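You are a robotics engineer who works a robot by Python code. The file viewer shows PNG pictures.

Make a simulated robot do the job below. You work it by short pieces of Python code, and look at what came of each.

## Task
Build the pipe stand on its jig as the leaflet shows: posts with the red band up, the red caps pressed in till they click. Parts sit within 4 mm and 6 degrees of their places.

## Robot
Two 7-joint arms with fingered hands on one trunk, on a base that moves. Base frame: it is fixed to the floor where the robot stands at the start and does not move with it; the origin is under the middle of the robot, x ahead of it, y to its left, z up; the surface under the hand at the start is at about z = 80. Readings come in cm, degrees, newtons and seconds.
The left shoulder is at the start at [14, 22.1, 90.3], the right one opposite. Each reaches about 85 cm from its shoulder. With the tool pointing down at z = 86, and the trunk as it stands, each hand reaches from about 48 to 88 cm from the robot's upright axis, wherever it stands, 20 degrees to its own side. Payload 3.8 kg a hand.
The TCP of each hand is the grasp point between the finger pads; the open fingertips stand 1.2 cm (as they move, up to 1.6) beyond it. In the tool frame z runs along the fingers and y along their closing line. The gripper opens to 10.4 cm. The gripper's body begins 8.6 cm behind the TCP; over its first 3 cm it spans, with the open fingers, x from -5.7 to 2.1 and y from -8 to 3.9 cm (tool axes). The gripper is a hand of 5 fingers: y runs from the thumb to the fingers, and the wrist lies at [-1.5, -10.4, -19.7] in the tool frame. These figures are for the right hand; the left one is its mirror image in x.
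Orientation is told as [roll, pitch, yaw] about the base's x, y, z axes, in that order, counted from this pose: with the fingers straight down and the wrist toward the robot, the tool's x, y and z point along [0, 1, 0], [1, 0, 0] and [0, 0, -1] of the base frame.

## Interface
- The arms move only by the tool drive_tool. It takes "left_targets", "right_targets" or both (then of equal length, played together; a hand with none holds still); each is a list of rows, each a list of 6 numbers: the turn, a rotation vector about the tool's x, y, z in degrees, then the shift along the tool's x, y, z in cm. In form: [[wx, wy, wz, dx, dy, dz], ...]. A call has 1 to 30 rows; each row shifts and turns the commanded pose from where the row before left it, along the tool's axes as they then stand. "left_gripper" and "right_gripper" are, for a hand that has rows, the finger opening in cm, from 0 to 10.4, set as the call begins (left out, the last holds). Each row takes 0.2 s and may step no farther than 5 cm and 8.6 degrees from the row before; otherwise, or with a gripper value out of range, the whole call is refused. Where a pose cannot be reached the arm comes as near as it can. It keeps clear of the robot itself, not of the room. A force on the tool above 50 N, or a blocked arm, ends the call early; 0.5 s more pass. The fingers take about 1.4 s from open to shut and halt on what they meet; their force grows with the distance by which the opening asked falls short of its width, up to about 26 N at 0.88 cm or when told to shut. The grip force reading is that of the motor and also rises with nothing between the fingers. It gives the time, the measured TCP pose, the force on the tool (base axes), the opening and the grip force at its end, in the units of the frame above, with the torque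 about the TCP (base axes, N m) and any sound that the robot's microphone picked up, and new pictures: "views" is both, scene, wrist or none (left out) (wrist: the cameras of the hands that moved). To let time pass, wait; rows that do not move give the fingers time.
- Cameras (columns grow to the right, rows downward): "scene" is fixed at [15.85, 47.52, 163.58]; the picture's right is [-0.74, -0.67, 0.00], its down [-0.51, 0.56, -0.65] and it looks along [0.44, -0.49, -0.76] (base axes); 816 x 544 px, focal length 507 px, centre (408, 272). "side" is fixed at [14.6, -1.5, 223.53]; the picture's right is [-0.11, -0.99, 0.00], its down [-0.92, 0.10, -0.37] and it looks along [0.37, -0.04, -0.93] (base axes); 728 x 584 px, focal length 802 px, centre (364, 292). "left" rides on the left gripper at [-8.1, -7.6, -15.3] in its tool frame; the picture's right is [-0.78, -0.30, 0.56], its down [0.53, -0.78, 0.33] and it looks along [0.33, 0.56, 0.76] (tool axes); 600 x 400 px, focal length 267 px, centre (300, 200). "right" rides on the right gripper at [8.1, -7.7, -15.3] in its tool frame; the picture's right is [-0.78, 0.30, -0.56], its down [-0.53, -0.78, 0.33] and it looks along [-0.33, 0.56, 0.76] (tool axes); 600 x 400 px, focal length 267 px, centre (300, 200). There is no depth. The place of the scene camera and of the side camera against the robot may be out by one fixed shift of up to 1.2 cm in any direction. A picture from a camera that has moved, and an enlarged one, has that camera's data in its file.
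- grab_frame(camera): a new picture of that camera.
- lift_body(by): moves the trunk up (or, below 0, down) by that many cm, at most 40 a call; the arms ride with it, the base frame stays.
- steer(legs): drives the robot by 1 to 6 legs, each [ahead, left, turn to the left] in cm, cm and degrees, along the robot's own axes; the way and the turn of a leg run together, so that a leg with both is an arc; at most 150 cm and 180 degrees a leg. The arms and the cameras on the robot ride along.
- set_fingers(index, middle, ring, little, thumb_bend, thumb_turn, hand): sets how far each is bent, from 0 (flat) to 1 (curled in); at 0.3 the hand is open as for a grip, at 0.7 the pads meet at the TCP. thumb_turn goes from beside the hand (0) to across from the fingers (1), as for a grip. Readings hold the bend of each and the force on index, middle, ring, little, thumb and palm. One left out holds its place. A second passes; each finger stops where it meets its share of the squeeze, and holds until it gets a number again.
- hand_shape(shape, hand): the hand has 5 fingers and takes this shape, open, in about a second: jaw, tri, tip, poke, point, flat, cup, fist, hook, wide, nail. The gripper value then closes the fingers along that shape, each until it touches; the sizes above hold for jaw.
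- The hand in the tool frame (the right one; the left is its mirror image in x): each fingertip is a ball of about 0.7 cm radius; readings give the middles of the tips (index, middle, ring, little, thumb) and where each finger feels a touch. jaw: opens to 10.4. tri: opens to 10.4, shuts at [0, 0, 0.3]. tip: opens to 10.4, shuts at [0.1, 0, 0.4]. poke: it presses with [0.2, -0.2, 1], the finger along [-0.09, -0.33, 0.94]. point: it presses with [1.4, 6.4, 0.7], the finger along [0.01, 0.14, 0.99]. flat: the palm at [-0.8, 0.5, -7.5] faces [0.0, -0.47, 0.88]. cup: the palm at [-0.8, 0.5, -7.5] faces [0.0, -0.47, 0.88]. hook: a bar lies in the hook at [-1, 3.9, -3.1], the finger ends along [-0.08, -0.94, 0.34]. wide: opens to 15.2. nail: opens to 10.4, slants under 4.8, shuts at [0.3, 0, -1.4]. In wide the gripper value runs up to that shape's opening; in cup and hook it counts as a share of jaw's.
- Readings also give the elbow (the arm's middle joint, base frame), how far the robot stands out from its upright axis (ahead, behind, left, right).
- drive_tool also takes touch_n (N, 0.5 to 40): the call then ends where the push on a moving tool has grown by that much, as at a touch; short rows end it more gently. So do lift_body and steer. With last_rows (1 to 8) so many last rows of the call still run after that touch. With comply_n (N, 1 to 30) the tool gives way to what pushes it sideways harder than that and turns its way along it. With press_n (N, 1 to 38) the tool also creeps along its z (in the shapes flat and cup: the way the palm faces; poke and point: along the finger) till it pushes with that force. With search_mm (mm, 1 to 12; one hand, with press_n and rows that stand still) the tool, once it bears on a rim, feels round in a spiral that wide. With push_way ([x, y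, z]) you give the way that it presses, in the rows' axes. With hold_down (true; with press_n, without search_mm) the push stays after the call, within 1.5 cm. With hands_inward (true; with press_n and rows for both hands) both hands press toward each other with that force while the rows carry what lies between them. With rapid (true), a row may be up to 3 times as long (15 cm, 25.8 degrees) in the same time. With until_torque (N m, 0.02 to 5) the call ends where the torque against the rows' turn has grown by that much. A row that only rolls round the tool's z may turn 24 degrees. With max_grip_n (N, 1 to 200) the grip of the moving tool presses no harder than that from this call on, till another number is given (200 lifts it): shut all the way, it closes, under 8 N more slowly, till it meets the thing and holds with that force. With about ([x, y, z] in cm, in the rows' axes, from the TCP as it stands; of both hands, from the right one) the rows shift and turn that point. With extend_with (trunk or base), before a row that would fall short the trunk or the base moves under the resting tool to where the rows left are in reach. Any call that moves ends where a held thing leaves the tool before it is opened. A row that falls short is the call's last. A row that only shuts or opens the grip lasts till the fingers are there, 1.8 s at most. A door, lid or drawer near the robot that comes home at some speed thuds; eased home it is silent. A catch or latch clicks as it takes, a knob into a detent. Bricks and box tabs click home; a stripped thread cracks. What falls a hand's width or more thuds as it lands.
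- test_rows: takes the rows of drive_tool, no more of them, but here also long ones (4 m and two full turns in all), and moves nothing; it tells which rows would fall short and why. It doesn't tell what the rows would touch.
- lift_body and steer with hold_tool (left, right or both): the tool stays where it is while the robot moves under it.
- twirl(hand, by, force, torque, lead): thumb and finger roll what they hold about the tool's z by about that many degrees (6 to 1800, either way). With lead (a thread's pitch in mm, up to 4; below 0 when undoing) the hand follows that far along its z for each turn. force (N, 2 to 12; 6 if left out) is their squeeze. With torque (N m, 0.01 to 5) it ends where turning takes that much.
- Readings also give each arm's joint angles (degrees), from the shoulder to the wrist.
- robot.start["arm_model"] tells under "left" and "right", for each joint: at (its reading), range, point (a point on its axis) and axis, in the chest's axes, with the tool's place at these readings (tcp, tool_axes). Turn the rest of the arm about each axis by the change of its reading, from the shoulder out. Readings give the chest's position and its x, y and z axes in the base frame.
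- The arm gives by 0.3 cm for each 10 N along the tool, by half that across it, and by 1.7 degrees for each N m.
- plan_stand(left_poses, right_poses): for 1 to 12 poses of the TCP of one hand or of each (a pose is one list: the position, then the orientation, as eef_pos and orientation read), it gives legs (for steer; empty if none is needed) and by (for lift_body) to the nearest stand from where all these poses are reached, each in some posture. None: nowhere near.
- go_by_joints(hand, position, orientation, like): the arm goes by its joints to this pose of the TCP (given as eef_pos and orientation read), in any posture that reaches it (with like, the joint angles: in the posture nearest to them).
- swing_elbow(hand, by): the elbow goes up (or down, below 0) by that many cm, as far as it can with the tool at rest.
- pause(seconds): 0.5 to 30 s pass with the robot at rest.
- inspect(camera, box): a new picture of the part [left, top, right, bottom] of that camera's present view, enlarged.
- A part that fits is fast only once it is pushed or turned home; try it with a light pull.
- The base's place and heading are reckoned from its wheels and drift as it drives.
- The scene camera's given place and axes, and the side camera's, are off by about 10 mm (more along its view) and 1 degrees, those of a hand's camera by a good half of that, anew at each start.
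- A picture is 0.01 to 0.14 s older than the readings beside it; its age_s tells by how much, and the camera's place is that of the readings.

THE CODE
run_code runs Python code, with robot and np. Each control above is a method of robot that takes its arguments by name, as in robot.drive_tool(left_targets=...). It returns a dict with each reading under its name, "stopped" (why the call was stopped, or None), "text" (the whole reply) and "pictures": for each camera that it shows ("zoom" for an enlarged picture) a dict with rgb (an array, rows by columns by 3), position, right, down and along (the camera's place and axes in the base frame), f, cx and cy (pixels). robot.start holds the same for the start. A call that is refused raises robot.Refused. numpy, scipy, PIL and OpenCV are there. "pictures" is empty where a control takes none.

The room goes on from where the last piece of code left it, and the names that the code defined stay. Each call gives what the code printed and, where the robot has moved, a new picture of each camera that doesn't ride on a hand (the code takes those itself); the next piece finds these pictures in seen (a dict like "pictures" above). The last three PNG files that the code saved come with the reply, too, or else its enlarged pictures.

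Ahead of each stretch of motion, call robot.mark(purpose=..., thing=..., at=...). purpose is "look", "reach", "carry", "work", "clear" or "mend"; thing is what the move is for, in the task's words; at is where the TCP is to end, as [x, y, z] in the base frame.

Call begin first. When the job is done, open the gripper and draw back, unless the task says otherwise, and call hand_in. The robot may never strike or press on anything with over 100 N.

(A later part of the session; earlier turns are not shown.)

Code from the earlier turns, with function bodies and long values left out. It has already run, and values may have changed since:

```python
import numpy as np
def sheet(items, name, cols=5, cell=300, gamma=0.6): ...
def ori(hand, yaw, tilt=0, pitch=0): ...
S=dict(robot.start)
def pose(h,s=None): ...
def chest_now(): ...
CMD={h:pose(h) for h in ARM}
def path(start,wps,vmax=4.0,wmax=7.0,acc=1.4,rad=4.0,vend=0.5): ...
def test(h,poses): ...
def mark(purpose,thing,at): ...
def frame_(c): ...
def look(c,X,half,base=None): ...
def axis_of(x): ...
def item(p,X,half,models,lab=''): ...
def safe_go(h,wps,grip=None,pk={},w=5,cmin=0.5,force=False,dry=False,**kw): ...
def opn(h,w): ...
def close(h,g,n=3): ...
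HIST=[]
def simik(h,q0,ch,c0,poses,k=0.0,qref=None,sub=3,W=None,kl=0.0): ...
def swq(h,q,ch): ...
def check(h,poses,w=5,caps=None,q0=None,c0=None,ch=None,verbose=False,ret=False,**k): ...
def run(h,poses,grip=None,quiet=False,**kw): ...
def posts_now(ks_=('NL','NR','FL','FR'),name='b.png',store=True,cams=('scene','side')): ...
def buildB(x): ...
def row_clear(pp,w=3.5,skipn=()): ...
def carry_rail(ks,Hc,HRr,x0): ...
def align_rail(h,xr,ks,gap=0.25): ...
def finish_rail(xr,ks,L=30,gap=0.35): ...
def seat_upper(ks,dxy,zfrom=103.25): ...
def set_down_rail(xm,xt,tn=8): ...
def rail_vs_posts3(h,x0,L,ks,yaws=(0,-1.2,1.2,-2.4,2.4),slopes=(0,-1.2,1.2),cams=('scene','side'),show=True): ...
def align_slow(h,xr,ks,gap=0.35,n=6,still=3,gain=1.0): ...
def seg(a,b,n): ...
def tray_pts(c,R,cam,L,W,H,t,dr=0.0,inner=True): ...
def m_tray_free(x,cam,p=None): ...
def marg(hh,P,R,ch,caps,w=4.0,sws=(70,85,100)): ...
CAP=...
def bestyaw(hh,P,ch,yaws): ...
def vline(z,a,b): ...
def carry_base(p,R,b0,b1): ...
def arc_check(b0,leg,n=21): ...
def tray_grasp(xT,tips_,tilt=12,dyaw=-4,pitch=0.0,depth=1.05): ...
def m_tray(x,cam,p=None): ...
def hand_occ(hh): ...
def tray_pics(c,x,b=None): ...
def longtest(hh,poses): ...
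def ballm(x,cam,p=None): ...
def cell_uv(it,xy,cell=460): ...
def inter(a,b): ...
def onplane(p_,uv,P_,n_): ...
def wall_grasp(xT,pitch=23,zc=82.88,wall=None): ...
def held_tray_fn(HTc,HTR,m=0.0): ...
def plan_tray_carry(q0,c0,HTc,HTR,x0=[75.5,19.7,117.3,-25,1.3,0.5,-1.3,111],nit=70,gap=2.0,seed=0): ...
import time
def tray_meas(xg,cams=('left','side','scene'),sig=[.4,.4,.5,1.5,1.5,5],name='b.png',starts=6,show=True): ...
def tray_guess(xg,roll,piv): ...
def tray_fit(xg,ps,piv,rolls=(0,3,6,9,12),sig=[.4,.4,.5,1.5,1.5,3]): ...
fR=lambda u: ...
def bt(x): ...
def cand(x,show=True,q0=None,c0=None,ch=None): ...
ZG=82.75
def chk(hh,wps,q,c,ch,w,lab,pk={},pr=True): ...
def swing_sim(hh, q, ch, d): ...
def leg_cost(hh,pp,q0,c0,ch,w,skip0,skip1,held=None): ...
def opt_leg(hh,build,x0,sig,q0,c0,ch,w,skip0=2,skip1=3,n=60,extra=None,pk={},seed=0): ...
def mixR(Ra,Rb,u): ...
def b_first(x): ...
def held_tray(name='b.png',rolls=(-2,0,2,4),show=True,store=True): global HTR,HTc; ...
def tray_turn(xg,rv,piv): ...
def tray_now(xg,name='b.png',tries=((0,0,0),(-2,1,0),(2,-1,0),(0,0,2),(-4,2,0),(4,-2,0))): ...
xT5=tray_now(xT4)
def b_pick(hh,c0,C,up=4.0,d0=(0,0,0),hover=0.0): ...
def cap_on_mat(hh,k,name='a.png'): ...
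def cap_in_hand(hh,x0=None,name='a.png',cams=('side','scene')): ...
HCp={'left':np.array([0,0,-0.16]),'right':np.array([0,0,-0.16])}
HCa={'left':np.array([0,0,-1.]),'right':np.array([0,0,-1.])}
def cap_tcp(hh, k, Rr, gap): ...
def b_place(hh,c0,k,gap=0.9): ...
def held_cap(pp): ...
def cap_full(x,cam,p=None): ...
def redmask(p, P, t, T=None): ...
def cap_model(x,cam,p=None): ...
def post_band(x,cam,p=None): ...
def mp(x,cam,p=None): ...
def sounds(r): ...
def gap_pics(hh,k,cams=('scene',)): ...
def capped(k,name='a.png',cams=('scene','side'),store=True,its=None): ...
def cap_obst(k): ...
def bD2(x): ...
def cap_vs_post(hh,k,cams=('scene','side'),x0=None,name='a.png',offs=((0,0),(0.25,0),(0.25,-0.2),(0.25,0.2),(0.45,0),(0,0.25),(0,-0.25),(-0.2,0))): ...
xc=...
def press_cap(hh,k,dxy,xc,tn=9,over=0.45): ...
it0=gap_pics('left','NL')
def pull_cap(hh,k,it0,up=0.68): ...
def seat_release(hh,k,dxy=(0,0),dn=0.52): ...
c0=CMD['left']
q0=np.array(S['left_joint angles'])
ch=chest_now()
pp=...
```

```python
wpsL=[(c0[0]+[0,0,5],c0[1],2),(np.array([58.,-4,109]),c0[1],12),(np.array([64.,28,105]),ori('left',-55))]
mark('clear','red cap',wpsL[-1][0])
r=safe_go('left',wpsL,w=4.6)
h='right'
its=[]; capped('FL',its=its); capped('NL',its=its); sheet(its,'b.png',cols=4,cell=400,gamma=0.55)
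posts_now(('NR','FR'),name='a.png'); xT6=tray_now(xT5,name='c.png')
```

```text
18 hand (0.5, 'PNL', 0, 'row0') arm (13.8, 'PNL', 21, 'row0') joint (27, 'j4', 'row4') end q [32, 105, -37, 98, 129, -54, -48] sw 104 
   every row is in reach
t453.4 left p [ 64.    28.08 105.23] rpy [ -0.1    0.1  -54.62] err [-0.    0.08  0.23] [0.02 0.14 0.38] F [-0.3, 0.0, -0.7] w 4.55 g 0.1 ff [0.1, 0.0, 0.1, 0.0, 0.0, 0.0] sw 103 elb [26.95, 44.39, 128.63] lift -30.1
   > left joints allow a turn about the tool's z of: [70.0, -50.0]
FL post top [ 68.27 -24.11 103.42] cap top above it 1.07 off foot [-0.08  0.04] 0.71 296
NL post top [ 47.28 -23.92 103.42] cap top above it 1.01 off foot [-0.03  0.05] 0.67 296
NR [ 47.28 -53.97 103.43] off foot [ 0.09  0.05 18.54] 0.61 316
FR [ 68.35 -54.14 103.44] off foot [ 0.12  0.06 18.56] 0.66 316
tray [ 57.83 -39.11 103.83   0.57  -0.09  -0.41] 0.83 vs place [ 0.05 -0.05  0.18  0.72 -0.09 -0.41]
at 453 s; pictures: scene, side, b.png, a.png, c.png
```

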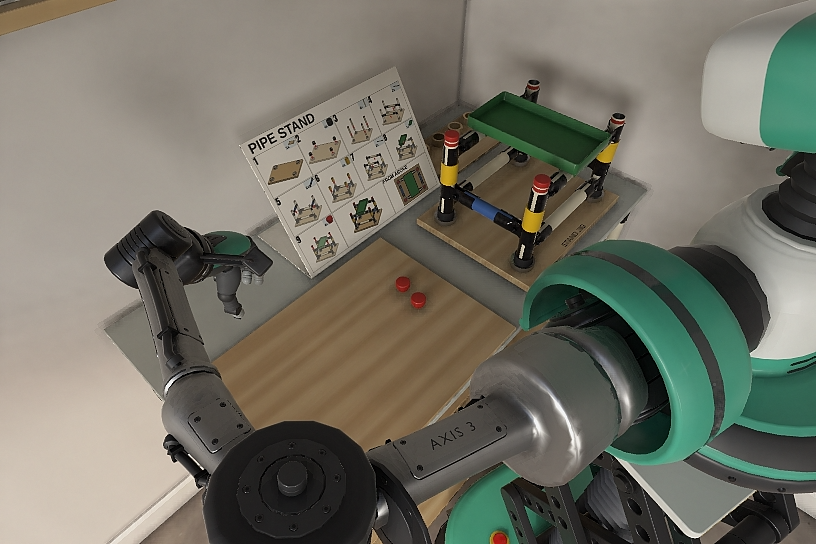

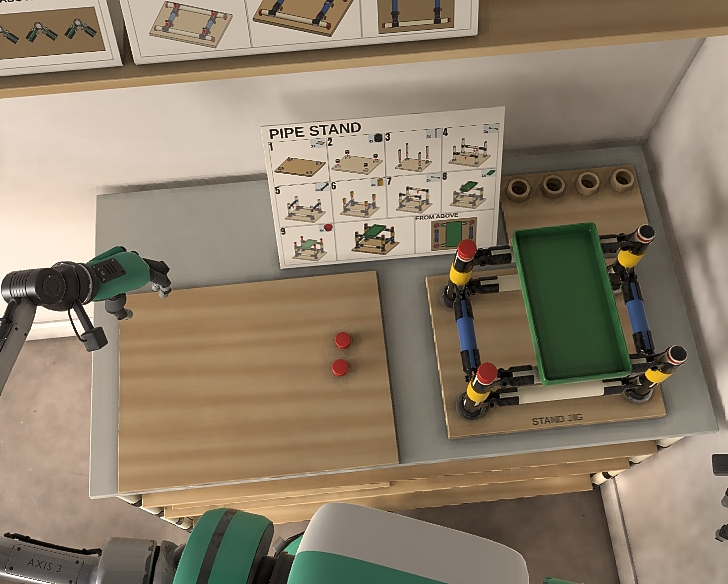

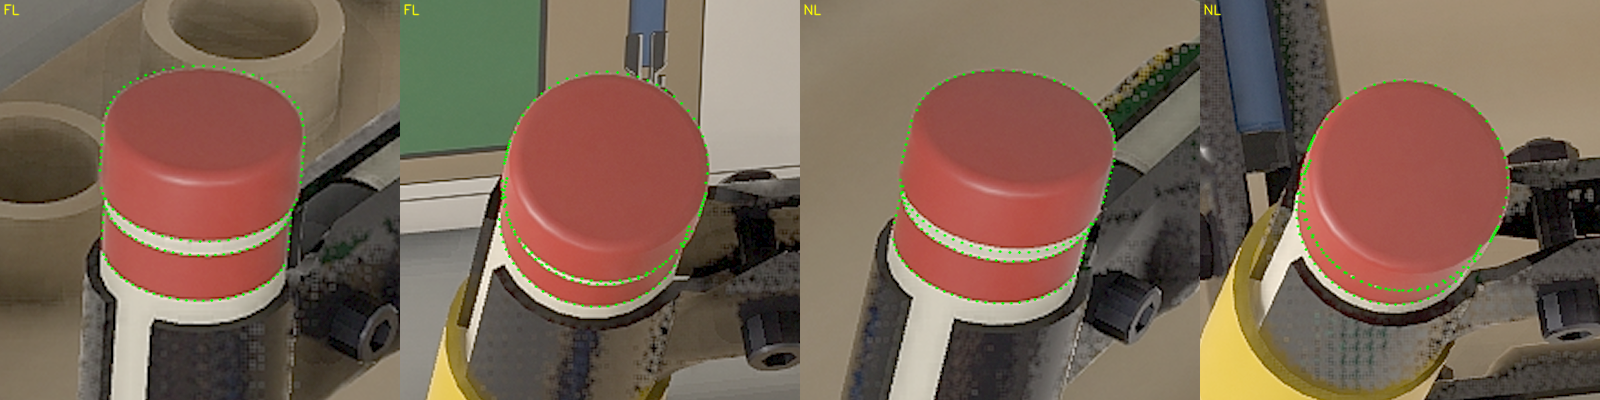

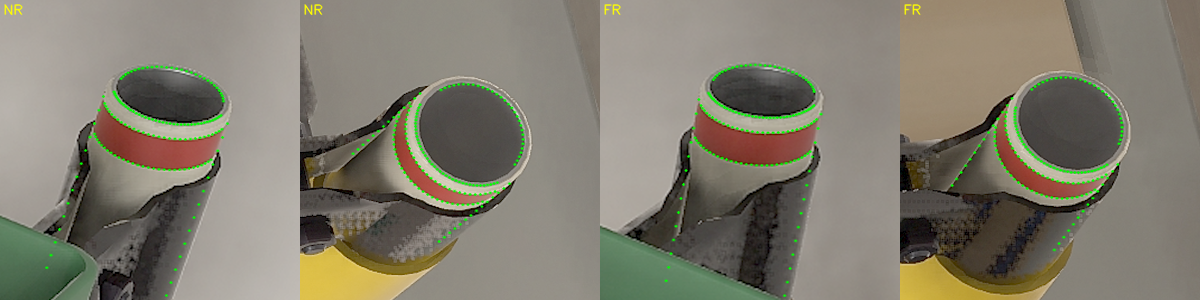

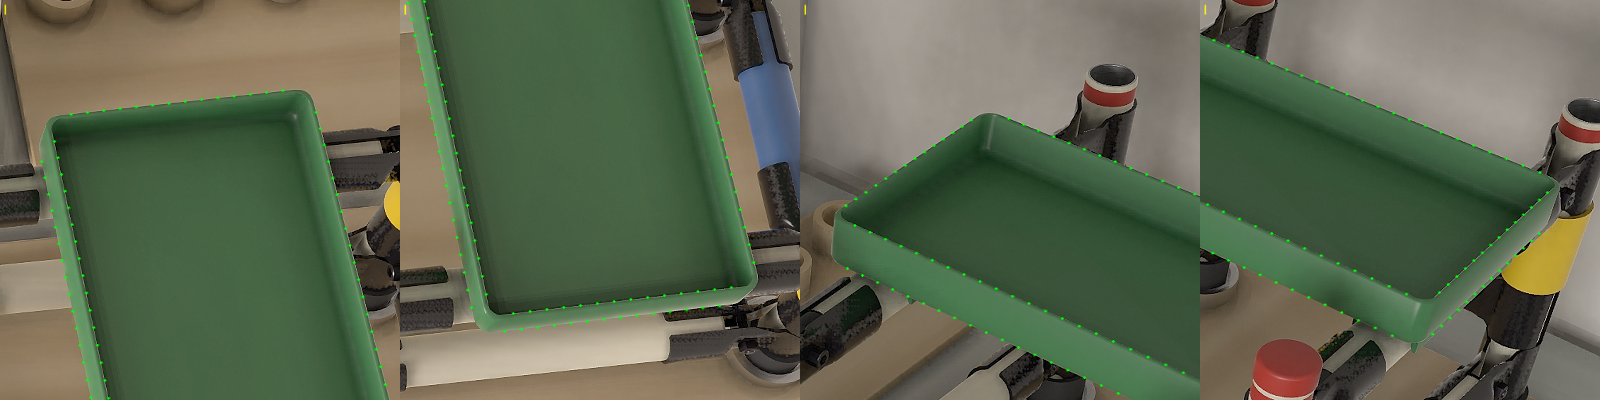

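```python
cr=CMD['right']; qr=np.array(S['right_joint angles']); ch=chest_now(); print(cr[0],pose('right')[0],qr)
C1=np.r_[CAP['c1'][:2]+[-0.2,0],ZG]
def b_first(x):
    Rr=ori('right',x[4]); return [(np.array(x[:3]),mixR(cr[1],Rr,x[3]),14),(np.array(x[7:10]),Rr,10),(C1+[x[5],x[6],7],Rr,4),(C1+[0,0,2.2],Rr)]
t=time.time()
x1_,q1_,pp1=opt_leg('right',b_first,[48,-34,113,75,-15,0,-1,59,-9,106],[3,4,2,12,8,1,1,2,3,3],qr,cr,ch,4.6,skip0=0,skip1=0,n=70)
print(row_clear(pp1,w=4.6).round(1).T)
for d in(-6,0,6):
    s_,q=check('right',pp1,w=4.6,q0=swing_sim('right',qr,ch,d),ret=True); print(s_); chk('right',[(C1,None)],q,pp1[-1],ch,4,'down')
```

```text
[ 21.46 -51.61 110.3 ] [ 21.51 -51.56 110.25] [ 58.3 128.8 -46.9 132.5 105.8 -73.7  37.6]
cost 22.6->10.8 (4.5, 3.7, 11, 14) len 87 [ 44. -44. 115. 108.  -6.  -3.  -1.  59. -17. 107.] q [ 58.  -4. -77.  72.  19. -73.  64.] sw 56
[[ 9.   9.   9.   9.   9.   8.7  8.2  8.   7.4  6.6  5.7  4.8  4.5  5.7  6.4  6.7  7.3  9.   9.   9.   9.   9.   9. ]
 [12.5 13.5 13.7 11.7  9.8  8.8  8.6  9.   9.8 11.1 12.6 14.5 14.  12.2 10.4  8.7  7.5  6.   4.8  4.5  4.   3.7  3.7]]
hand (4.5, 'PNL', 4, 'row12') arm (3.2, 'PNL', 37, 'row22') joint (11, 'j4', 'row0') end q [61, -3, -82, 72, 23, -72, 67] sw 61
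   down 2 hand (9.0, 'table', 0, 'row0') arm (3.3, 'PNL', 37, 'row0') joint (19, 'j2', 'row0') end q [60, -4, -83, 69, 21, -69, 67] sw 61
hand (4.5, 'PNL', 4, 'row12') arm (3.7, 'PNL', 37, 'row22') joint (11, 'j4', 'row0') end q [58, -4, -78, 72, 19, -73, 64] sw 56
   down 2 hand (9.0, 'table', 0, 'row0') arm (3.8, 'PNL', 37, 'row0') joint (18, 'j2', 'row0') end q [57, -4, -79, 69, 18, -70, 64] sw 56
hand (-1.3, 'trayL', 1, 'row22') arm (7.5, 'PNL', 25, 'row22') joint (0, 'j2', 'row11') end q [-66, 147, 59, 104, 45, -61, 110] sw 114
   down 2 hand (-1.4, 'trayL', 1, 'row0') arm (6.3, 'PNL', 25, 'row1') joint (0, 'j1', 'row0') end q [-66, 147, 57, 104, 42, -60, 113] sw 116
at 453 s; pictures: none, as the robot has not moved
```

```python
QS=[swing_sim('right',qr,ch,d) for d in(-6,0,6,12)]
for x in ([44,-44,115,108,-6,-3,-1,59,-17,107],[52,-50,114,100,-6,-1,-1,60,-17,108],[56,-50,114,100,-10,-1,-1,60,-17,108],[52,-50,114,60,-10,-1,-1,60,-17,108],[52,-50,116,30,-10,-1,-1,60,-17,108],[56,-46,114,50,-15,-1,-1,60,-17,108]):
    pp=path(cr,b_first(x)); print(x,len(pp))
    for q in QS: print('     ',check('right',pp,w=4.6,q0=q))
```

```text
[44, -44, 115, 108, -6, -3, -1, 59, -17, 107] 23
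      hand (5.0, 'PNL', 4, 'row12') arm (3.2, 'PNL', 37, 'row22') joint (11, 'j4', 'row0') end q [61, -3, -82, 72, 23, -72, 67] sw 62
      hand (5.0, 'PNL', 4, 'row12') arm (3.7, 'PNL', 37, 'row22') joint (11, 'j4', 'row0') end q [58, -4, -78, 72, 19, -73, 64] sw 56
      hand (-1.2, 'trayL', 1, 'row22') arm (7.4, 'PNL', 25, 'row22') joint (0, 'j2', 'row11') end q [-66, 147, 59, 105, 45, -61, 110] sw 114
      hand (-1.2, 'trayL', 1, 'row22') arm (7.4, 'PNL', 25, 'row22') joint (0, 'j2', 'row10') end q [-66, 147, 59, 105, 45, -61, 110] sw 114
[52, -50, 114, 100, -6, -1, -1, 60, -17, 108] 25
      hand (5.3, 'PFL', 1, 'row15') arm (3.3, 'PNL', 37, 'row24') joint (12, 'j4', 'row0') end q [61, -3, -81, 72, 22, -72, 67] sw 60
      hand (5.3, 'PFL', 1, 'row15') arm (3.8, 'PNL', 37, 'row23') joint (12, 'j4', 'row0') end q [57, -4, -77, 72, 18, -73, 63] sw 54
      hand (-1.9, 'trayL', 1, 'row24') arm (7.7, 'PNL', 25, 'row24') joint (0, 'j2', 'row12') end q [-66, 147, 59, 103, 45, -61, 110] sw 114
      hand (-1.9, 'trayL', 1, 'row24') arm (7.7, 'PNL', 25, 'row24') joint (0, 'j2', 'row12') end q [-66, 147, 59, 103, 45, -61, 110] sw 114
[56, -50, 114, 100, -10, -1, -1, 60, -17, 108] 26
      hand (5.0, 'PFL', 1, 'row16') arm (3.4, 'PNL', 37, 'row24') joint (12, 'j4', 'row0') end q [60, -5, -81, 70, 21, -74, 70] sw 60
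      hand (5.0, 'PFL', 1, 'row16') arm (3.9, 'PNL', 37, 'row23') joint (12, 'j4', 'row0') end q [57, -5, -77, 70, 16, -75, 67] sw 54
      hand (-1.5, 'trayL', 1, 'row25') arm (7.8, 'PNL', 25, 'row25') joint (0, 'j2', 'row12') end q [-66, 147, 60, 104, 46, -64, 114] sw 114
      hand (-1.5, 'trayL', 1, 'row25') arm (7.8, 'PNL', 25, 'row25') joint (0, 'j2', 'row12') end q [-66, 147, 60, 104, 46, -64, 114] sw 114
[52, -50, 114, 60, -10, -1, -1, 60, -17, 108] 25
      hand (5.3, 'trayL', 1, 'row12') arm (3.4, 'PNL', 37, 'row23') joint (12, 'j4', 'row0') end q [60, -5, -81, 70, 21, -74, 70] sw 60
      hand (5.3, 'trayL', 1, 'row12') arm (3.9, 'PNL', 37, 'row22') joint (10, 'j6', 'row6') end q [57, -5, -77, 70, 17, -75, 67] sw 54
      hand (-1.5, 'trayL', 1, 'row24') arm (7.8, 'PNL', 25, 'row24') joint (0, 'j2', 'row12') end q [-66, 147, 60, 104, 46, -64, 114] sw 114
      hand (-1.5, 'trayL', 1, 'row24') arm (7.8, 'PNL', 25, 'row24') joint (0, 'j2', 'row11') end q [-66, 147, 60, 104, 46, -64, 114] sw 114
[52, -50, 116, 30, -10, -1, -1, 60, -17, 108] 25
      hand (5.5, 'PFL', 1, 'row15') arm (3.5, 'PNL', 37, 'row24') joint (5, 'j6', 'row6') end q [60, -5, -81, 70, 20, -74, 70] sw 59
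      hand (5.5, 'PFL', 1, 'row15') arm (3.9, 'PNL', 37, 'row22') joint (0, 'j6', 'row6') end q [57, -5, -77, 70, 17, -75, 67] sw 54
      hand (-1.5, 'trayL', 1, 'row24') arm (7.8, 'PNL', 25, 'row24') joint (0, 'j2', 'row11') end q [-66, 147, 60, 104, 46, -64, 114] sw 114
      hand (-1.5, 'trayL', 1, 'row24') arm (7.8, 'PNL', 25, 'row24') joint (0, 'j2', 'row10') end q [-66, 147, 60, 104, 46, -64, 114] sw 114
[56, -46, 114, 50, -15, -1, -1, 60, -17, 108] 25
      hand (5.1, 'PFL', 1, 'row15') arm (3.6, 'PNL', 37, 'row22') joint (9, 'j6', 'row6') end q [61, -6, -82, 69, 20, -77, 75] sw 60
      hand (5.1, 'PFL', 1, 'row15') arm (4.0, 'PNL', 37, 'row22') joint (4, 'j6', 'row6') end q [58, -7, -78, 69, 16, -78, 72] sw 55
      hand (-1.6, 'trayL', 0, 'row24') arm (8.0, 'PNL', 25, 'row24') joint (0, 'j2', 'row11') end q [-66, 147, 60, 104, 48, -68, 118] sw 114
      hand (-1.6, 'trayL', 0, 'row24') arm (8.0, 'PNL', 25, 'row24') joint (0, 'j2', 'row10') end q [-66, 147, 60, 104, 48, -68, 118] sw 114
at 453 s; pictures: none, as the robot has not moved
```

```python
for x in ([44,-44,115,108,-10,-2,-1,59,-17,107],[40,-44,114,108,-10,-2,-1,59,-17,107],[42,-36,114,108,-10,-2,-1,59,-15,107],[46,-52,110,108,-10,-2,-1,59,-17,110],[36,-50,116,108,-10,-2,-1,59,-17,108]):
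    pp=path(cr,b_first(x)); print(x,len(pp),test('right',pp)[:150]); print('    ',check('right',pp,w=4.6))
    print('    ',[(d,int(simik('right',swing_sim('right',qr,ch,d),ch,cr,pp)[-1][0])) for d in(1,2,3,4,5)])
errs=[]
for hh,q0_,ch_,c0_,poses_,q1_r,ch1_ in HIST[-60:]:
    if len(poses_)>12: qe=simik(hh,q0_,ch_,c0_,poses_)[-1]; errs.append((hh,len(poses_),round(swq(hh,q1_r,ch1_)-swq(hh,qe,ch_))))
print(errs)
```

```text
[44, -44, 115, 108, -10, -2, -1, 59, -17, 107] 23 every row is in reach
     hand (5.0, 'PNL', 4, 'row12') arm (3.8, 'PNL', 37, 'row21') joint (11, 'j4', 'row0') end q [58, -5, -78, 70, 18, -75, 68] sw 56
     [(1, 57), (2, 57), (3, 56), (4, 58), (5, -66)]
[40, -44, 114, 108, -10, -2, -1, 59, -17, 107] 23 every row is in reach
     hand (4.1, 'PNL', 4, 'row11') arm (3.7, 'PNL', 37, 'row21') joint (10, 'j4', 'row1') end q [59, -5, -79, 70, 19, -75, 69] sw 57
     [(1, 58), (2, 57), (3, 57), (4, 57), (5, 56)]
[42, -36, 114, 108, -10, -2, -1, 59, -15, 107] 22 every row is in reach
     hand (4.4, 'PNL', 4, 'row11') arm (3.7, 'PNL', 37, 'row21') joint (6, 'j4', 'row3') end q [59, -5, -79, 70, 19, -75, 69] sw 57
     [(1, 58), (2, 58), (3, -66), (4, -66), (5, -66)]
[46, -52, 110, 108, -10, -2, -1, 59, -17, 110] 25 every row is in reach
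     hand (4.9, 'trayR', 1, 'row8') arm (3.6, 'PNL', 37, 'row23') joint (12, 'j4', 'row0') end q [59, -5, -80, 70, 19, -75, 69] sw 58
     [(1, 58), (2, 58), (3, 57), (4, 57), (5, 56)]
[36, -50, 116, 108, -10, -2, -1, 59, -17, 108] 24 every row is in reach
     hand (4.9, 'PNL', 4, 'row12') arm (3.5, 'PNL', 37, 'row23') joint (11, 'j4', 'row0') end q [60, -5, -80, 70, 20, -74, 70] sw 59
     [(1, 59), (2, 58), (3, 58), (4, 58), (5, 57)]
[('right', 25, 3), ('right', 18, 11), ('right', 24, 0), ('right', 16, -1), ('right', 18, 0), ('right', 24, 0), ('right', 23, 1), ('right', 14, 0), ('right', 24, 0), ('right', 13, 0), ('right', 20, 0), ('right', 24, 0), ('right', 25, 1), ('right', 20, 1), ('right', 26, 0), ('left', 30, -1), ('left', 22, -1), ('left', 20, 0), ('left', 19, -2), ('left', 20, -1), ('left', 18, -1)]
at 453 s; pictures: scene, side
```

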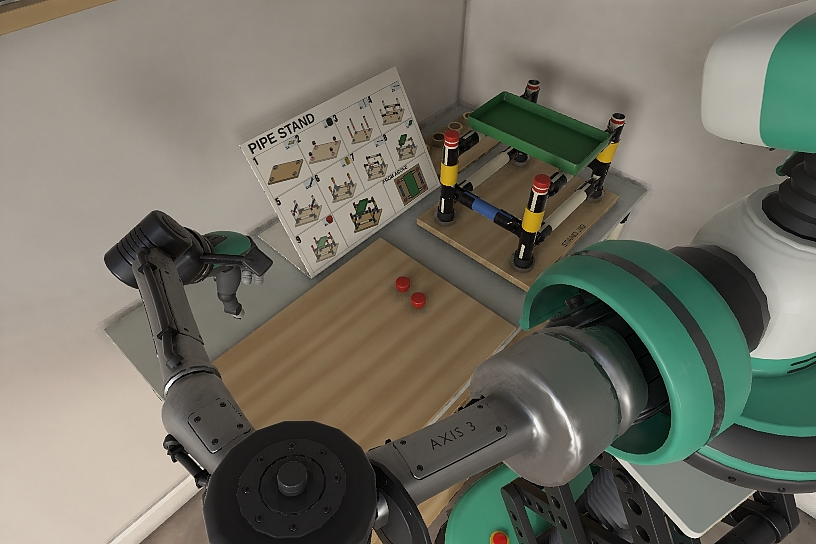

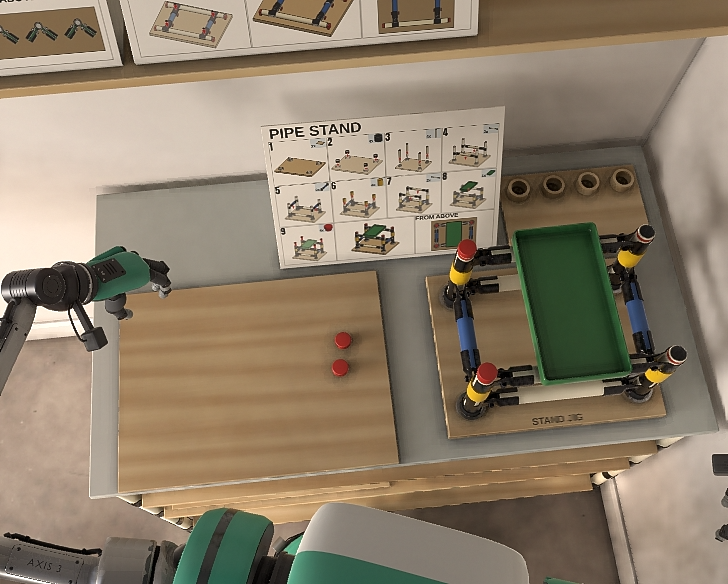

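```python
def thumb_gap(C,yaw,other,w=4.6):
    R=ori('right',yaw); pts=np.array([[0,-(w/2+0.8),0.3],[0,-(w/2+2.2),-0.9],[0.92,w/2+0.75,0.4],[-0.92,w/2+0.75,0.4]]); W=C+pts@R.T
    return (np.linalg.norm(W[:,:2]-other[:2],axis=1)-1.5-np.array([0.85,0.6,0.7,0.7])).round(1)
for yw in(-55,-45,-38,15,22,30):
    x=[38,-49,115,108,yw,-2,-1,59,-17,108]; pp=path(cr,b_first(x)); s_,q=check('right',pp,w=4.6,ret=True); print(yw,len(pp),thumb_gap(C1,yw,CAP['c2']),s_)
    chk('right',[(C1,None)],q,pp[-1],ch,4.6,'down')
    print('    ',[(d,int(simik('right',swing_sim('right',qr,ch,d),ch,cr,pp)[-1][0])) for d in(2,4,6,8)])
```

```text
-55 23 [1.1 1.4 5.8 5. ] hand (-1.9, 'trayL', 4, 'row21') arm (7.9, 'PNL', 21, 'row22') joint (0, 'j2', 'row9') end q [-66, 147, 62, 105, 66, -88, 151] sw 113
   down 2 hand (-2.2, 'trayM', 6, 'row0') arm (6.9, 'PNL', 21, 'row1') joint (0, 'j1', 'row0') end q [-66, 147, 60, 105, 65, -86, 153] sw 114
     [(2, -66), (4, -66), (6, -66), (8, -66)]
-45 23 [0.6 0.7 5.9 5.3] hand (-1.4, 'trayM', 1, 'row21') arm (7.6, 'PNL', 21, 'row22') joint (0, 'j2', 'row10') end q [-66, 147, 62, 106, 61, -85, 143] sw 113
   down 2 hand (-2.1, 'trayM', 6, 'row1') arm (6.6, 'PNL', 21, 'row1') joint (0, 'j1', 'row0') end q [-66, 147, 59, 106, 59, -83, 146] sw 114
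     [(2, -66), (4, -66), (6, -66), (8, -66)]
-38 23 [0.3 0.1 6.  5.5] hand (5.0, 'PNL', 4, 'row11') arm (5.0, 'PNL', 37, 'row19') joint (0, 'j6', 'row8') end q [63, -16, -84, 56, 21, -87, 94] sw 62
   down 2 hand (9.0, 'table', 0, 'row0') arm (6.0, 'PNL', 37, 'row0') joint (6, 'j2', 'row0') end q [62, -17, -85, 53, 20, -84, 95] sw 62
     [(2, -66), (4, -66), (6, -66), (8, -66)]
15 27 [0.3 0.2 5.4 6. ] hand (5.1, 'PNL', 4, 'row16') arm (1.8, 'PNL', 29, 'row26') joint (11, 'j4', 'row0') end q [60, 2, -79, 74, 31, -60, 43] sw 61
   down 2 hand (9.0, 'table', 0, 'row0') arm (1.9, 'PNL', 29, 'row0') joint (24, 'j2', 'row0') end q [59, 1, -80, 71, 30, -57, 43] sw 60
     [(2, 59), (4, 58), (6, 57), (8, 57)]
22 28 [0.6 0.7 5.3 5.9] hand (5.2, 'PNL', 4, 'row17') arm (1.2, 'PNL', 29, 'row27') joint (11, 'j4', 'row0') end q [61, 3, -79, 74, 37, -57, 34] sw 61
   down 2 hand (9.0, 'table', 0, 'row0') arm (1.2, 'PNL', 30, 'row0') joint (25, 'j2', 'row0') end q [59, 2, -80, 71, 35, -54, 34] sw 61
     [(2, 60), (4, 59), (6, 58), (8, 57)]
30 29 [1.1 1.3 5.  5.8] hand (5.3, 'PNL', 4, 'row18') arm (0.3, 'PNL', 30, 'row28') joint (11, 'j4', 'row0') end q [62, 4, -79, 72, 44, -53, 23] sw 62
   down 2 hand (9.0, 'table', 0, 'row0') arm (0.2, 'PNL', 30, 'row0') joint (25, 'j2', 'row1') end q [60, 3, -80, 69, 43, -51, 22] sw 62
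     [(2, 60), (4, 60), (6, 59), (8, 58)]
at 453 s; pictures: none, as the robot has not moved
```

```python
C2_=np.r_[CAP['c2'][:2]+[-0.2,0],ZG]
def b_first(x):
    Rr=ori('right',x[4]); return [(np.array(x[:3]),mixR(cr[1],Rr,x[3]),14),(np.array(x[7:10]),Rr,10),(C2_+[x[5],x[6],7],Rr,4),(C2_+[0,0,2.2],Rr)]
print(thumb_gap(C2_+[0.2,0,0],-11,CAP['c1'],3.5))
for x in ([38,-49,115,108,-11,0,-1,58,-17,108],[36,-50,116,108,-11,0,-1,58,-17,108],[40,-50,113,108,-11,0.5,-1,58,-15,108],[42,-52,112,108,-11,0.5,-1,58,-15,109]):
    pp=path(cr,b_first(x)); s_,q=check('right',pp,w=3.5,ret=True); print(x,len(pp),s_,test('right',pp))
    chk('right',[(C2_,None)],q,pp[-1],ch,3.5,'down')
    print('    ',[(d,int(simik('right',swing_sim('right',qr,ch,d),ch,cr,pp)[-1][0])) for d in(2,4,5,6,8)])
print(row_clear(pp,w=3.5).round(1).T)
```

```text
[5.4 7.1 0.7 0.7]
[38, -49, 115, 108, -11, 0, -1, 58, -17, 108] 24 hand (4.7, 'PNL', 4, 'row12') arm (5.2, 'PNL', 37, 'row21') joint (11, 'j4', 'row0') end q [57, -1, -83, 83, 17, -82, 76] sw 58 every row is in reach
   down 2 hand (9.0, 'table', 0, 'row0') arm (5.6, 'PNL', 37, 'row0') joint (21, 'j2', 'row0') end q [56, -1, -84, 80, 16, -79, 77] sw 58
     [(2, 56), (4, 54), (5, 54), (6, 55), (8, -66)]
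[36, -50, 116, 108, -11, 0, -1, 58, -17, 108] 24 hand (4.8, 'PNL', 4, 'row12') arm (5.1, 'PNL', 37, 'row21') joint (11, 'j4', 'row0') end q [57, -1, -83, 83, 17, -82, 76] sw 58 every row is in reach
   down 2 hand (9.0, 'table', 0, 'row0') arm (5.6, 'PNL', 37, 'row0') joint (21, 'j2', 'row0') end q [56, -1, -85, 80, 16, -79, 77] sw 58
     [(2, 56), (4, 55), (5, 54), (6, 50), (8, -66)]
[40, -50, 113, 108, -11, 0.5, -1, 58, -15, 108] 24 hand (4.3, 'PNL', 4, 'row12') arm (5.0, 'PNL', 37, 'row20') joint (11, 'j4', 'row0') end q [57, -1, -83, 83, 17, -82, 76] sw 58 every row is in reach
   down 2 hand (9.0, 'table', 0, 'row0') arm (5.6, 'PNL', 37, 'row0') joint (21, 'j2', 'row0') end q [56, -1, -85, 80, 16, -79, 77] sw 58
     [(2, 56), (4, 55), (5, 54), (6, 54), (8, -66)]
[42, -52, 112, 108, -11, 0.5, -1, 58, -15, 109] 24 hand (5.0, 'PNL', 4, 'row12') arm (5.0, 'PNL', 37, 'row21') joint (12, 'j4', 'row0') end q [58, -1, -83, 83, 18, -82, 76] sw 58 every row is in reach
   down 2 hand (9.0, 'table', 0, 'row0') arm (5.6, 'PNL', 37, 'row0') joint (21, 'j2', 'row0') end q [56, -1, -85, 80, 16, -79, 77] sw 58
     [(2, 56), (4, 55), (5, 54), (6, 54), (8, 52)]
[[ 9.   9.   9.   9.   9.   8.   6.8  6.3  6.2  5.7  5.4  5.4  5.   5.7  7.4  9.   9.   9.   9.   9.   9.   9.   9.   9. ]
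 [12.1 12.3 12.5 11.9 10.3  9.2  8.7  8.6  9.   9.9 11.2 12.9 15.  13.8 12.1 10.7 10.   8.8  7.   5.7  5.   5.   5.2  5.4]]
at 453 s; pictures: scene, side
```

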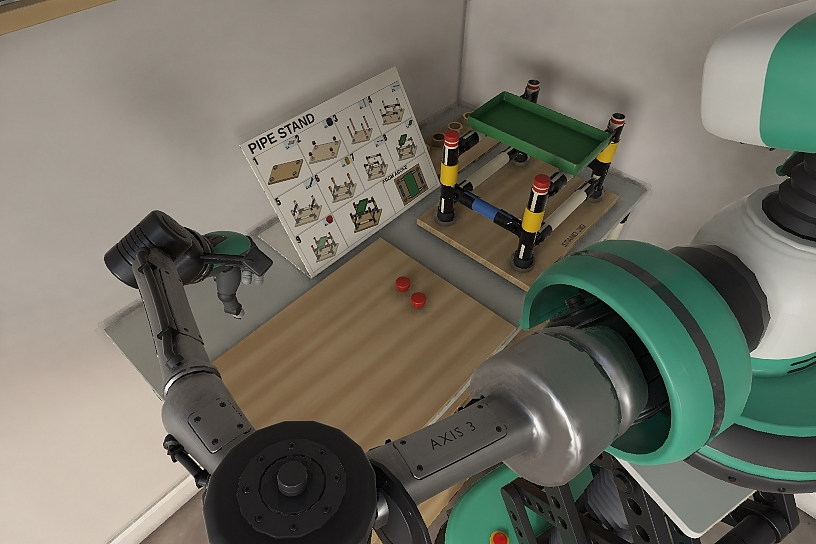

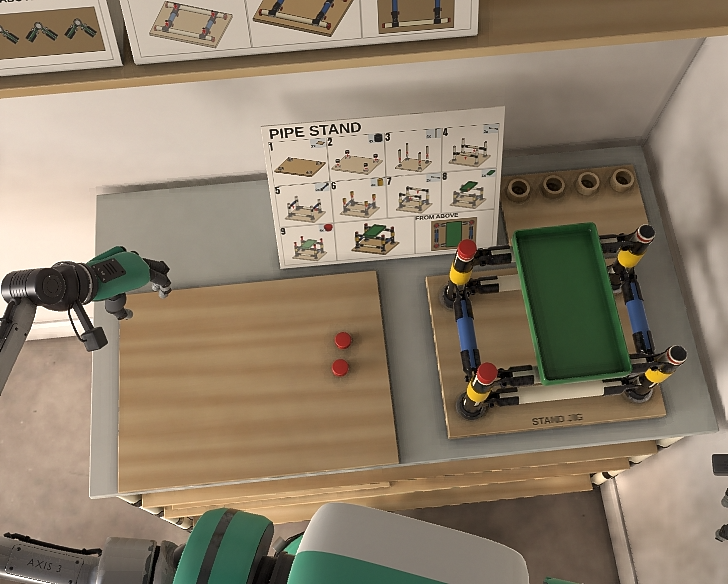

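```python
mark('reach','red cap',C2_)
r=safe_go('right',b_first([42,-52,112,108,-11,0.5,-1,58,-15,109]),grip=3.6,w=3.6); print(S['right_joint angles'])
xh,xf=cap_on_mat('right','c2')
```

```text
24 hand (5.0, 'PNL', 4, 'row12') arm (5.0, 'PNL', 37, 'row21') joint (12, 'j4', 'row0') end q [58, -1, -83, 83, 18, -82, 76] sw 58 
   every row is in reach
t458.7 right p [56.72 -1.33 85.01] rpy [  0.     0.   -10.72] err [-0.01  0.31  0.06] [0.   0.   0.28] F [-0.7, -0.1, 0.3] w 3.41 g 0.0 ff [0.0, 0.1, 0.0, 0.1, 0.0, 0.0] sw 58 elb [29.89, -29.27, 105.65] lift -30.1
   > right joints allow a turn about the tool's z of: [40.0, -130.0]
[57.0, -1.1, -83.3, 82.8, 17.0, -81.8, 76.3]
hand cam [56.8  -1.61 82.9 ] 0.97 | z free [56.81 -1.62 82.87] 0.97 | fixed [56.99 -1.67 82.9 ] 0.91 | tcp [56.72 -1.33 85.01]
at 459 s; pictures: scene, side, a.png
```

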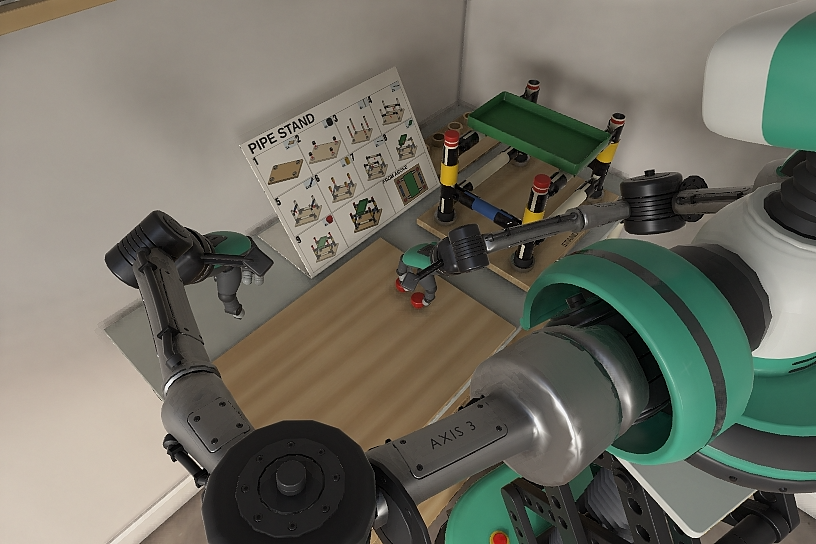

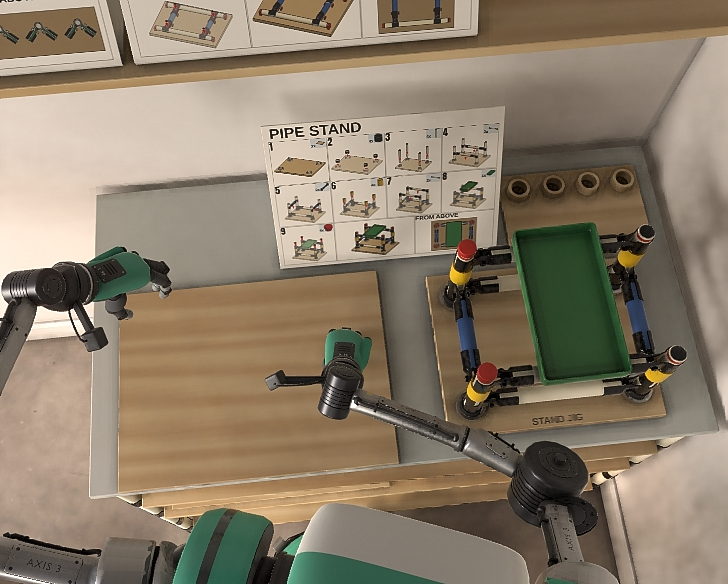

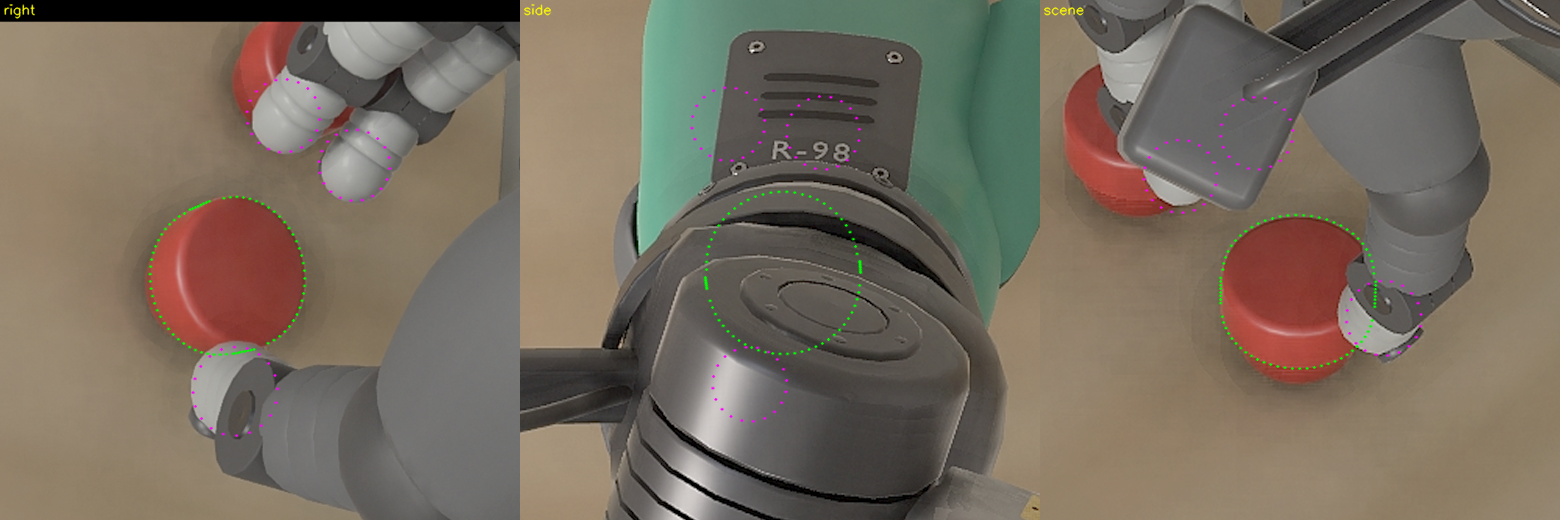

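```python
def down_and_grip(hh,xh,w):
    p,R=pose(hh); d=np.r_[(xh[:3]-R@np.array([0,0.1,0]))[:2],xh[2]-0.2]-p; print(d)
    mark('reach','red cap',p+d)
    r=safe_go(hh,[(CMD[hh][0]+d*[1,1,0.3],None,0.4),(CMD[hh][0]+d,None)],pk=dict(vmax=0.8,wmax=3,acc=0.5),w=w)
    x=cap_in_hand(hh,xh,name='b.png'); p,R=pose(hh); o=R.T@(x[:3]-p)
    if abs(o[0])<0.25 and abs(o[1]-0.1)<0.35 and abs(o[2]+0.2)<0.2:
        r=close(hh,15); print(S[hh+'_fingertips'],S[hh+'_touch'])
        p,R=pose(hh); x=cap_in_hand(hh,np.r_[p+R@np.array([o[0],0.15,o[2]]),0,0]); HCp[hh]=R.T@(x[:3]-p); HCa[hh]=R.T@axis_of(x[3:5])
    else: print('NOT CLOSED')
    return x
x=down_and_grip('right',xh,3.5)
```

```text
[-0.02 -0.26 -2.31]
4 hand (9.0, 'table', 0, 'row0') arm (5.8, 'PNL', 37, 'row0') joint (21, 'j2', 'row3') end q [56, -1, -85, 80, 16, -79, 77] sw 58 
   every row is in reach
t460.0 right p [56.51 -1.74 83.  ] rpy [  0.1   -0.7  -10.92] err [-0.2   0.16  0.36] [-0.03 -0.71  0.08] F [-2.6, -2.0, 7.9] w 3.4 g 0.0 ff [0.0, 8.1, 0.0, 0.0, 0.0, 0.1] sw 59 elb [29.31, -29.35, 105.41] lift -30.1
   > right joints allow a turn about the tool's z of: [40.0, -120.0]
cap [56.83 -1.72 82.83  0.61 -0.99] 0.95 76 in tool [0.08 0.31 0.18] [-0.01  0.03 -1.  ]
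NOT CLOSED
at 460 s; pictures: scene, side, b.png
```

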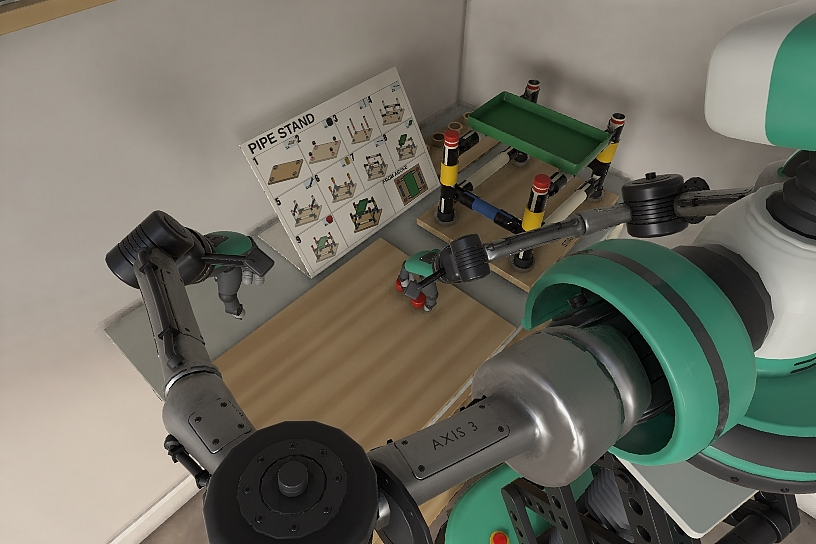

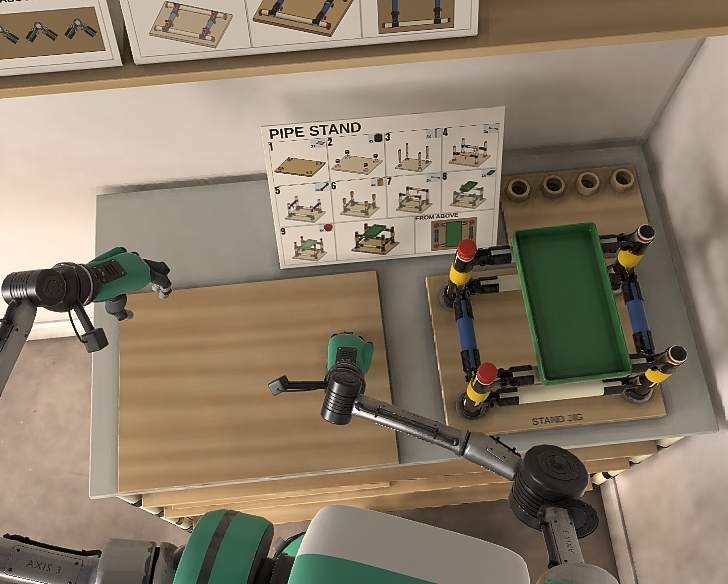

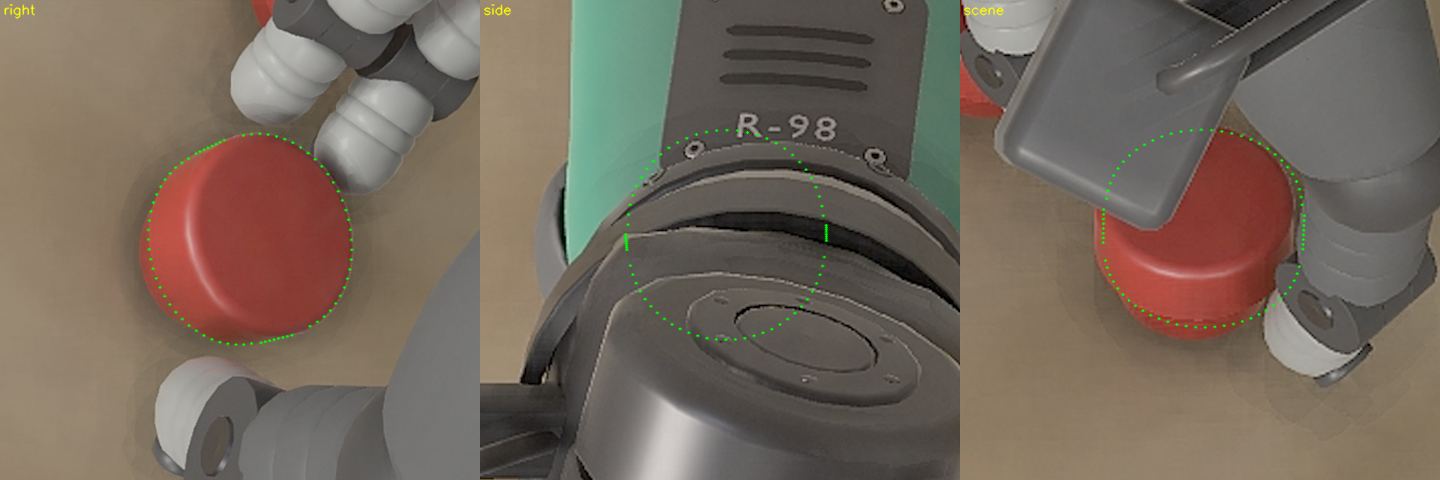

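```python
print(S['right_touch'],S['right_fingertips']); p,R=pose('right'); print(p+R@np.array(S['right_touch'][1]), CAP['c1'])
b=frame_('right'); X=CAP['c1']-[0,0,0.8]; ps=[z for z in (look(c,X,4.5,b if c=='right' else None) for c in ('right','scene')) if z is not None]
sheet([item(q,X,4.5,[(cap_model,np.r_[CAP['c1'],0,0])],q['cam']) for q in ps],'a.png',cols=2,cell=600,gamma=0.6)
```

```text
[None, [-0.83, 3.93, 0.07], None, None, None] [[0.9, 2.53, 0.42], [-0.86, 2.21, 0.29], [-2.49, -0.78, -5.51], [-3.57, -0.77, -6.18], [0.01, -2.61, 0.29]]
[60.21 -3.3  82.98] [62.04 -2.67 82.9 ]
at 461 s; pictures: a.png
```

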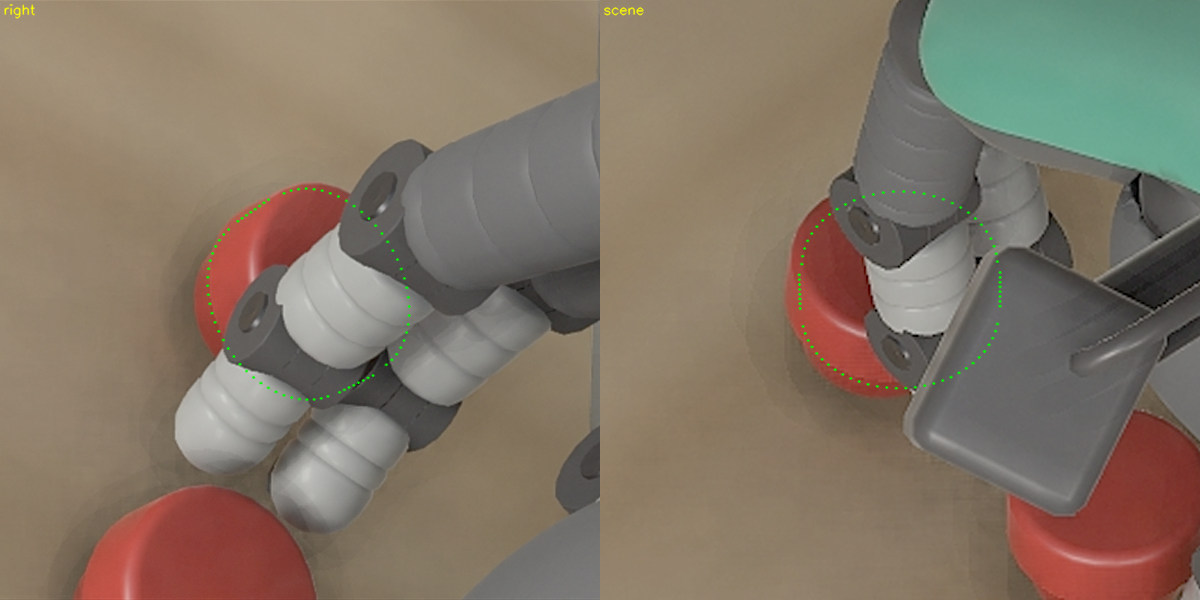

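```python
T=(CMD['right'][0]+[-0.03,0,0.15],CMD['right'][1]); mark('reach','red cap',T[0])
r=run('right',[T]*9,0,max_grip_n=15); print(S['right_fingertips'],S['right_touch'])
p,R=pose('right'); x=cap_in_hand('right',np.r_[p+R@np.array([0.05,0.15,-0.1]),0,0]); HCp['right']=R.T@(x[:3]-p); HCa['right']=R.T@axis_of(x[3:5])
b=frame_('right'); X=CAP['c1']-[0,0,0.8]; ps=[z for z in (look(c,X,4.5,b if c=='right' else None) for c in ('right','scene')) if z is not None]
sheet([item(q,X,4.5,[(cap_model,np.r_[CAP['c1'],0,0])],q['cam']) for q in ps],'b.png',cols=2,cell=500,gamma=0.6)
```

```text
t463.1 right p [56.61 -1.62 82.85] rpy [  0.1    0.1  -10.82] err [-0.07  0.28  0.06] [0.12 0.08 0.18] F [-0.2, -0.1, 1.1] w 2.13 g 15.1 ff [8.1, 5.4, 0.0, 0.0, 14.3, 0.0] sw 59 elb [29.63, -29.2, 105.13] lift -30.1
   > right joints allow a turn about the tool's z of: [40.0, -120.0]
[[0.78, 1.89, 0.43], [-0.9, 1.71, 0.42], [-2.54, -0.59, -6.42], [-3.62, -0.57, -6.9], [-0.01, -1.94, 0.32]] [[0.71, 1.6, 0.47], [-0.75, 1.27, 0.28], None, None, [0.11, -1.34, 0.26]]
cap [56.69 -1.59 82.85  0.66 -1.57] 1.0 52 in tool [0.04 0.07 0.  ] [-0.02  0.01 -1.  ]
at 463 s; pictures: scene, side, a.png, b.png
```

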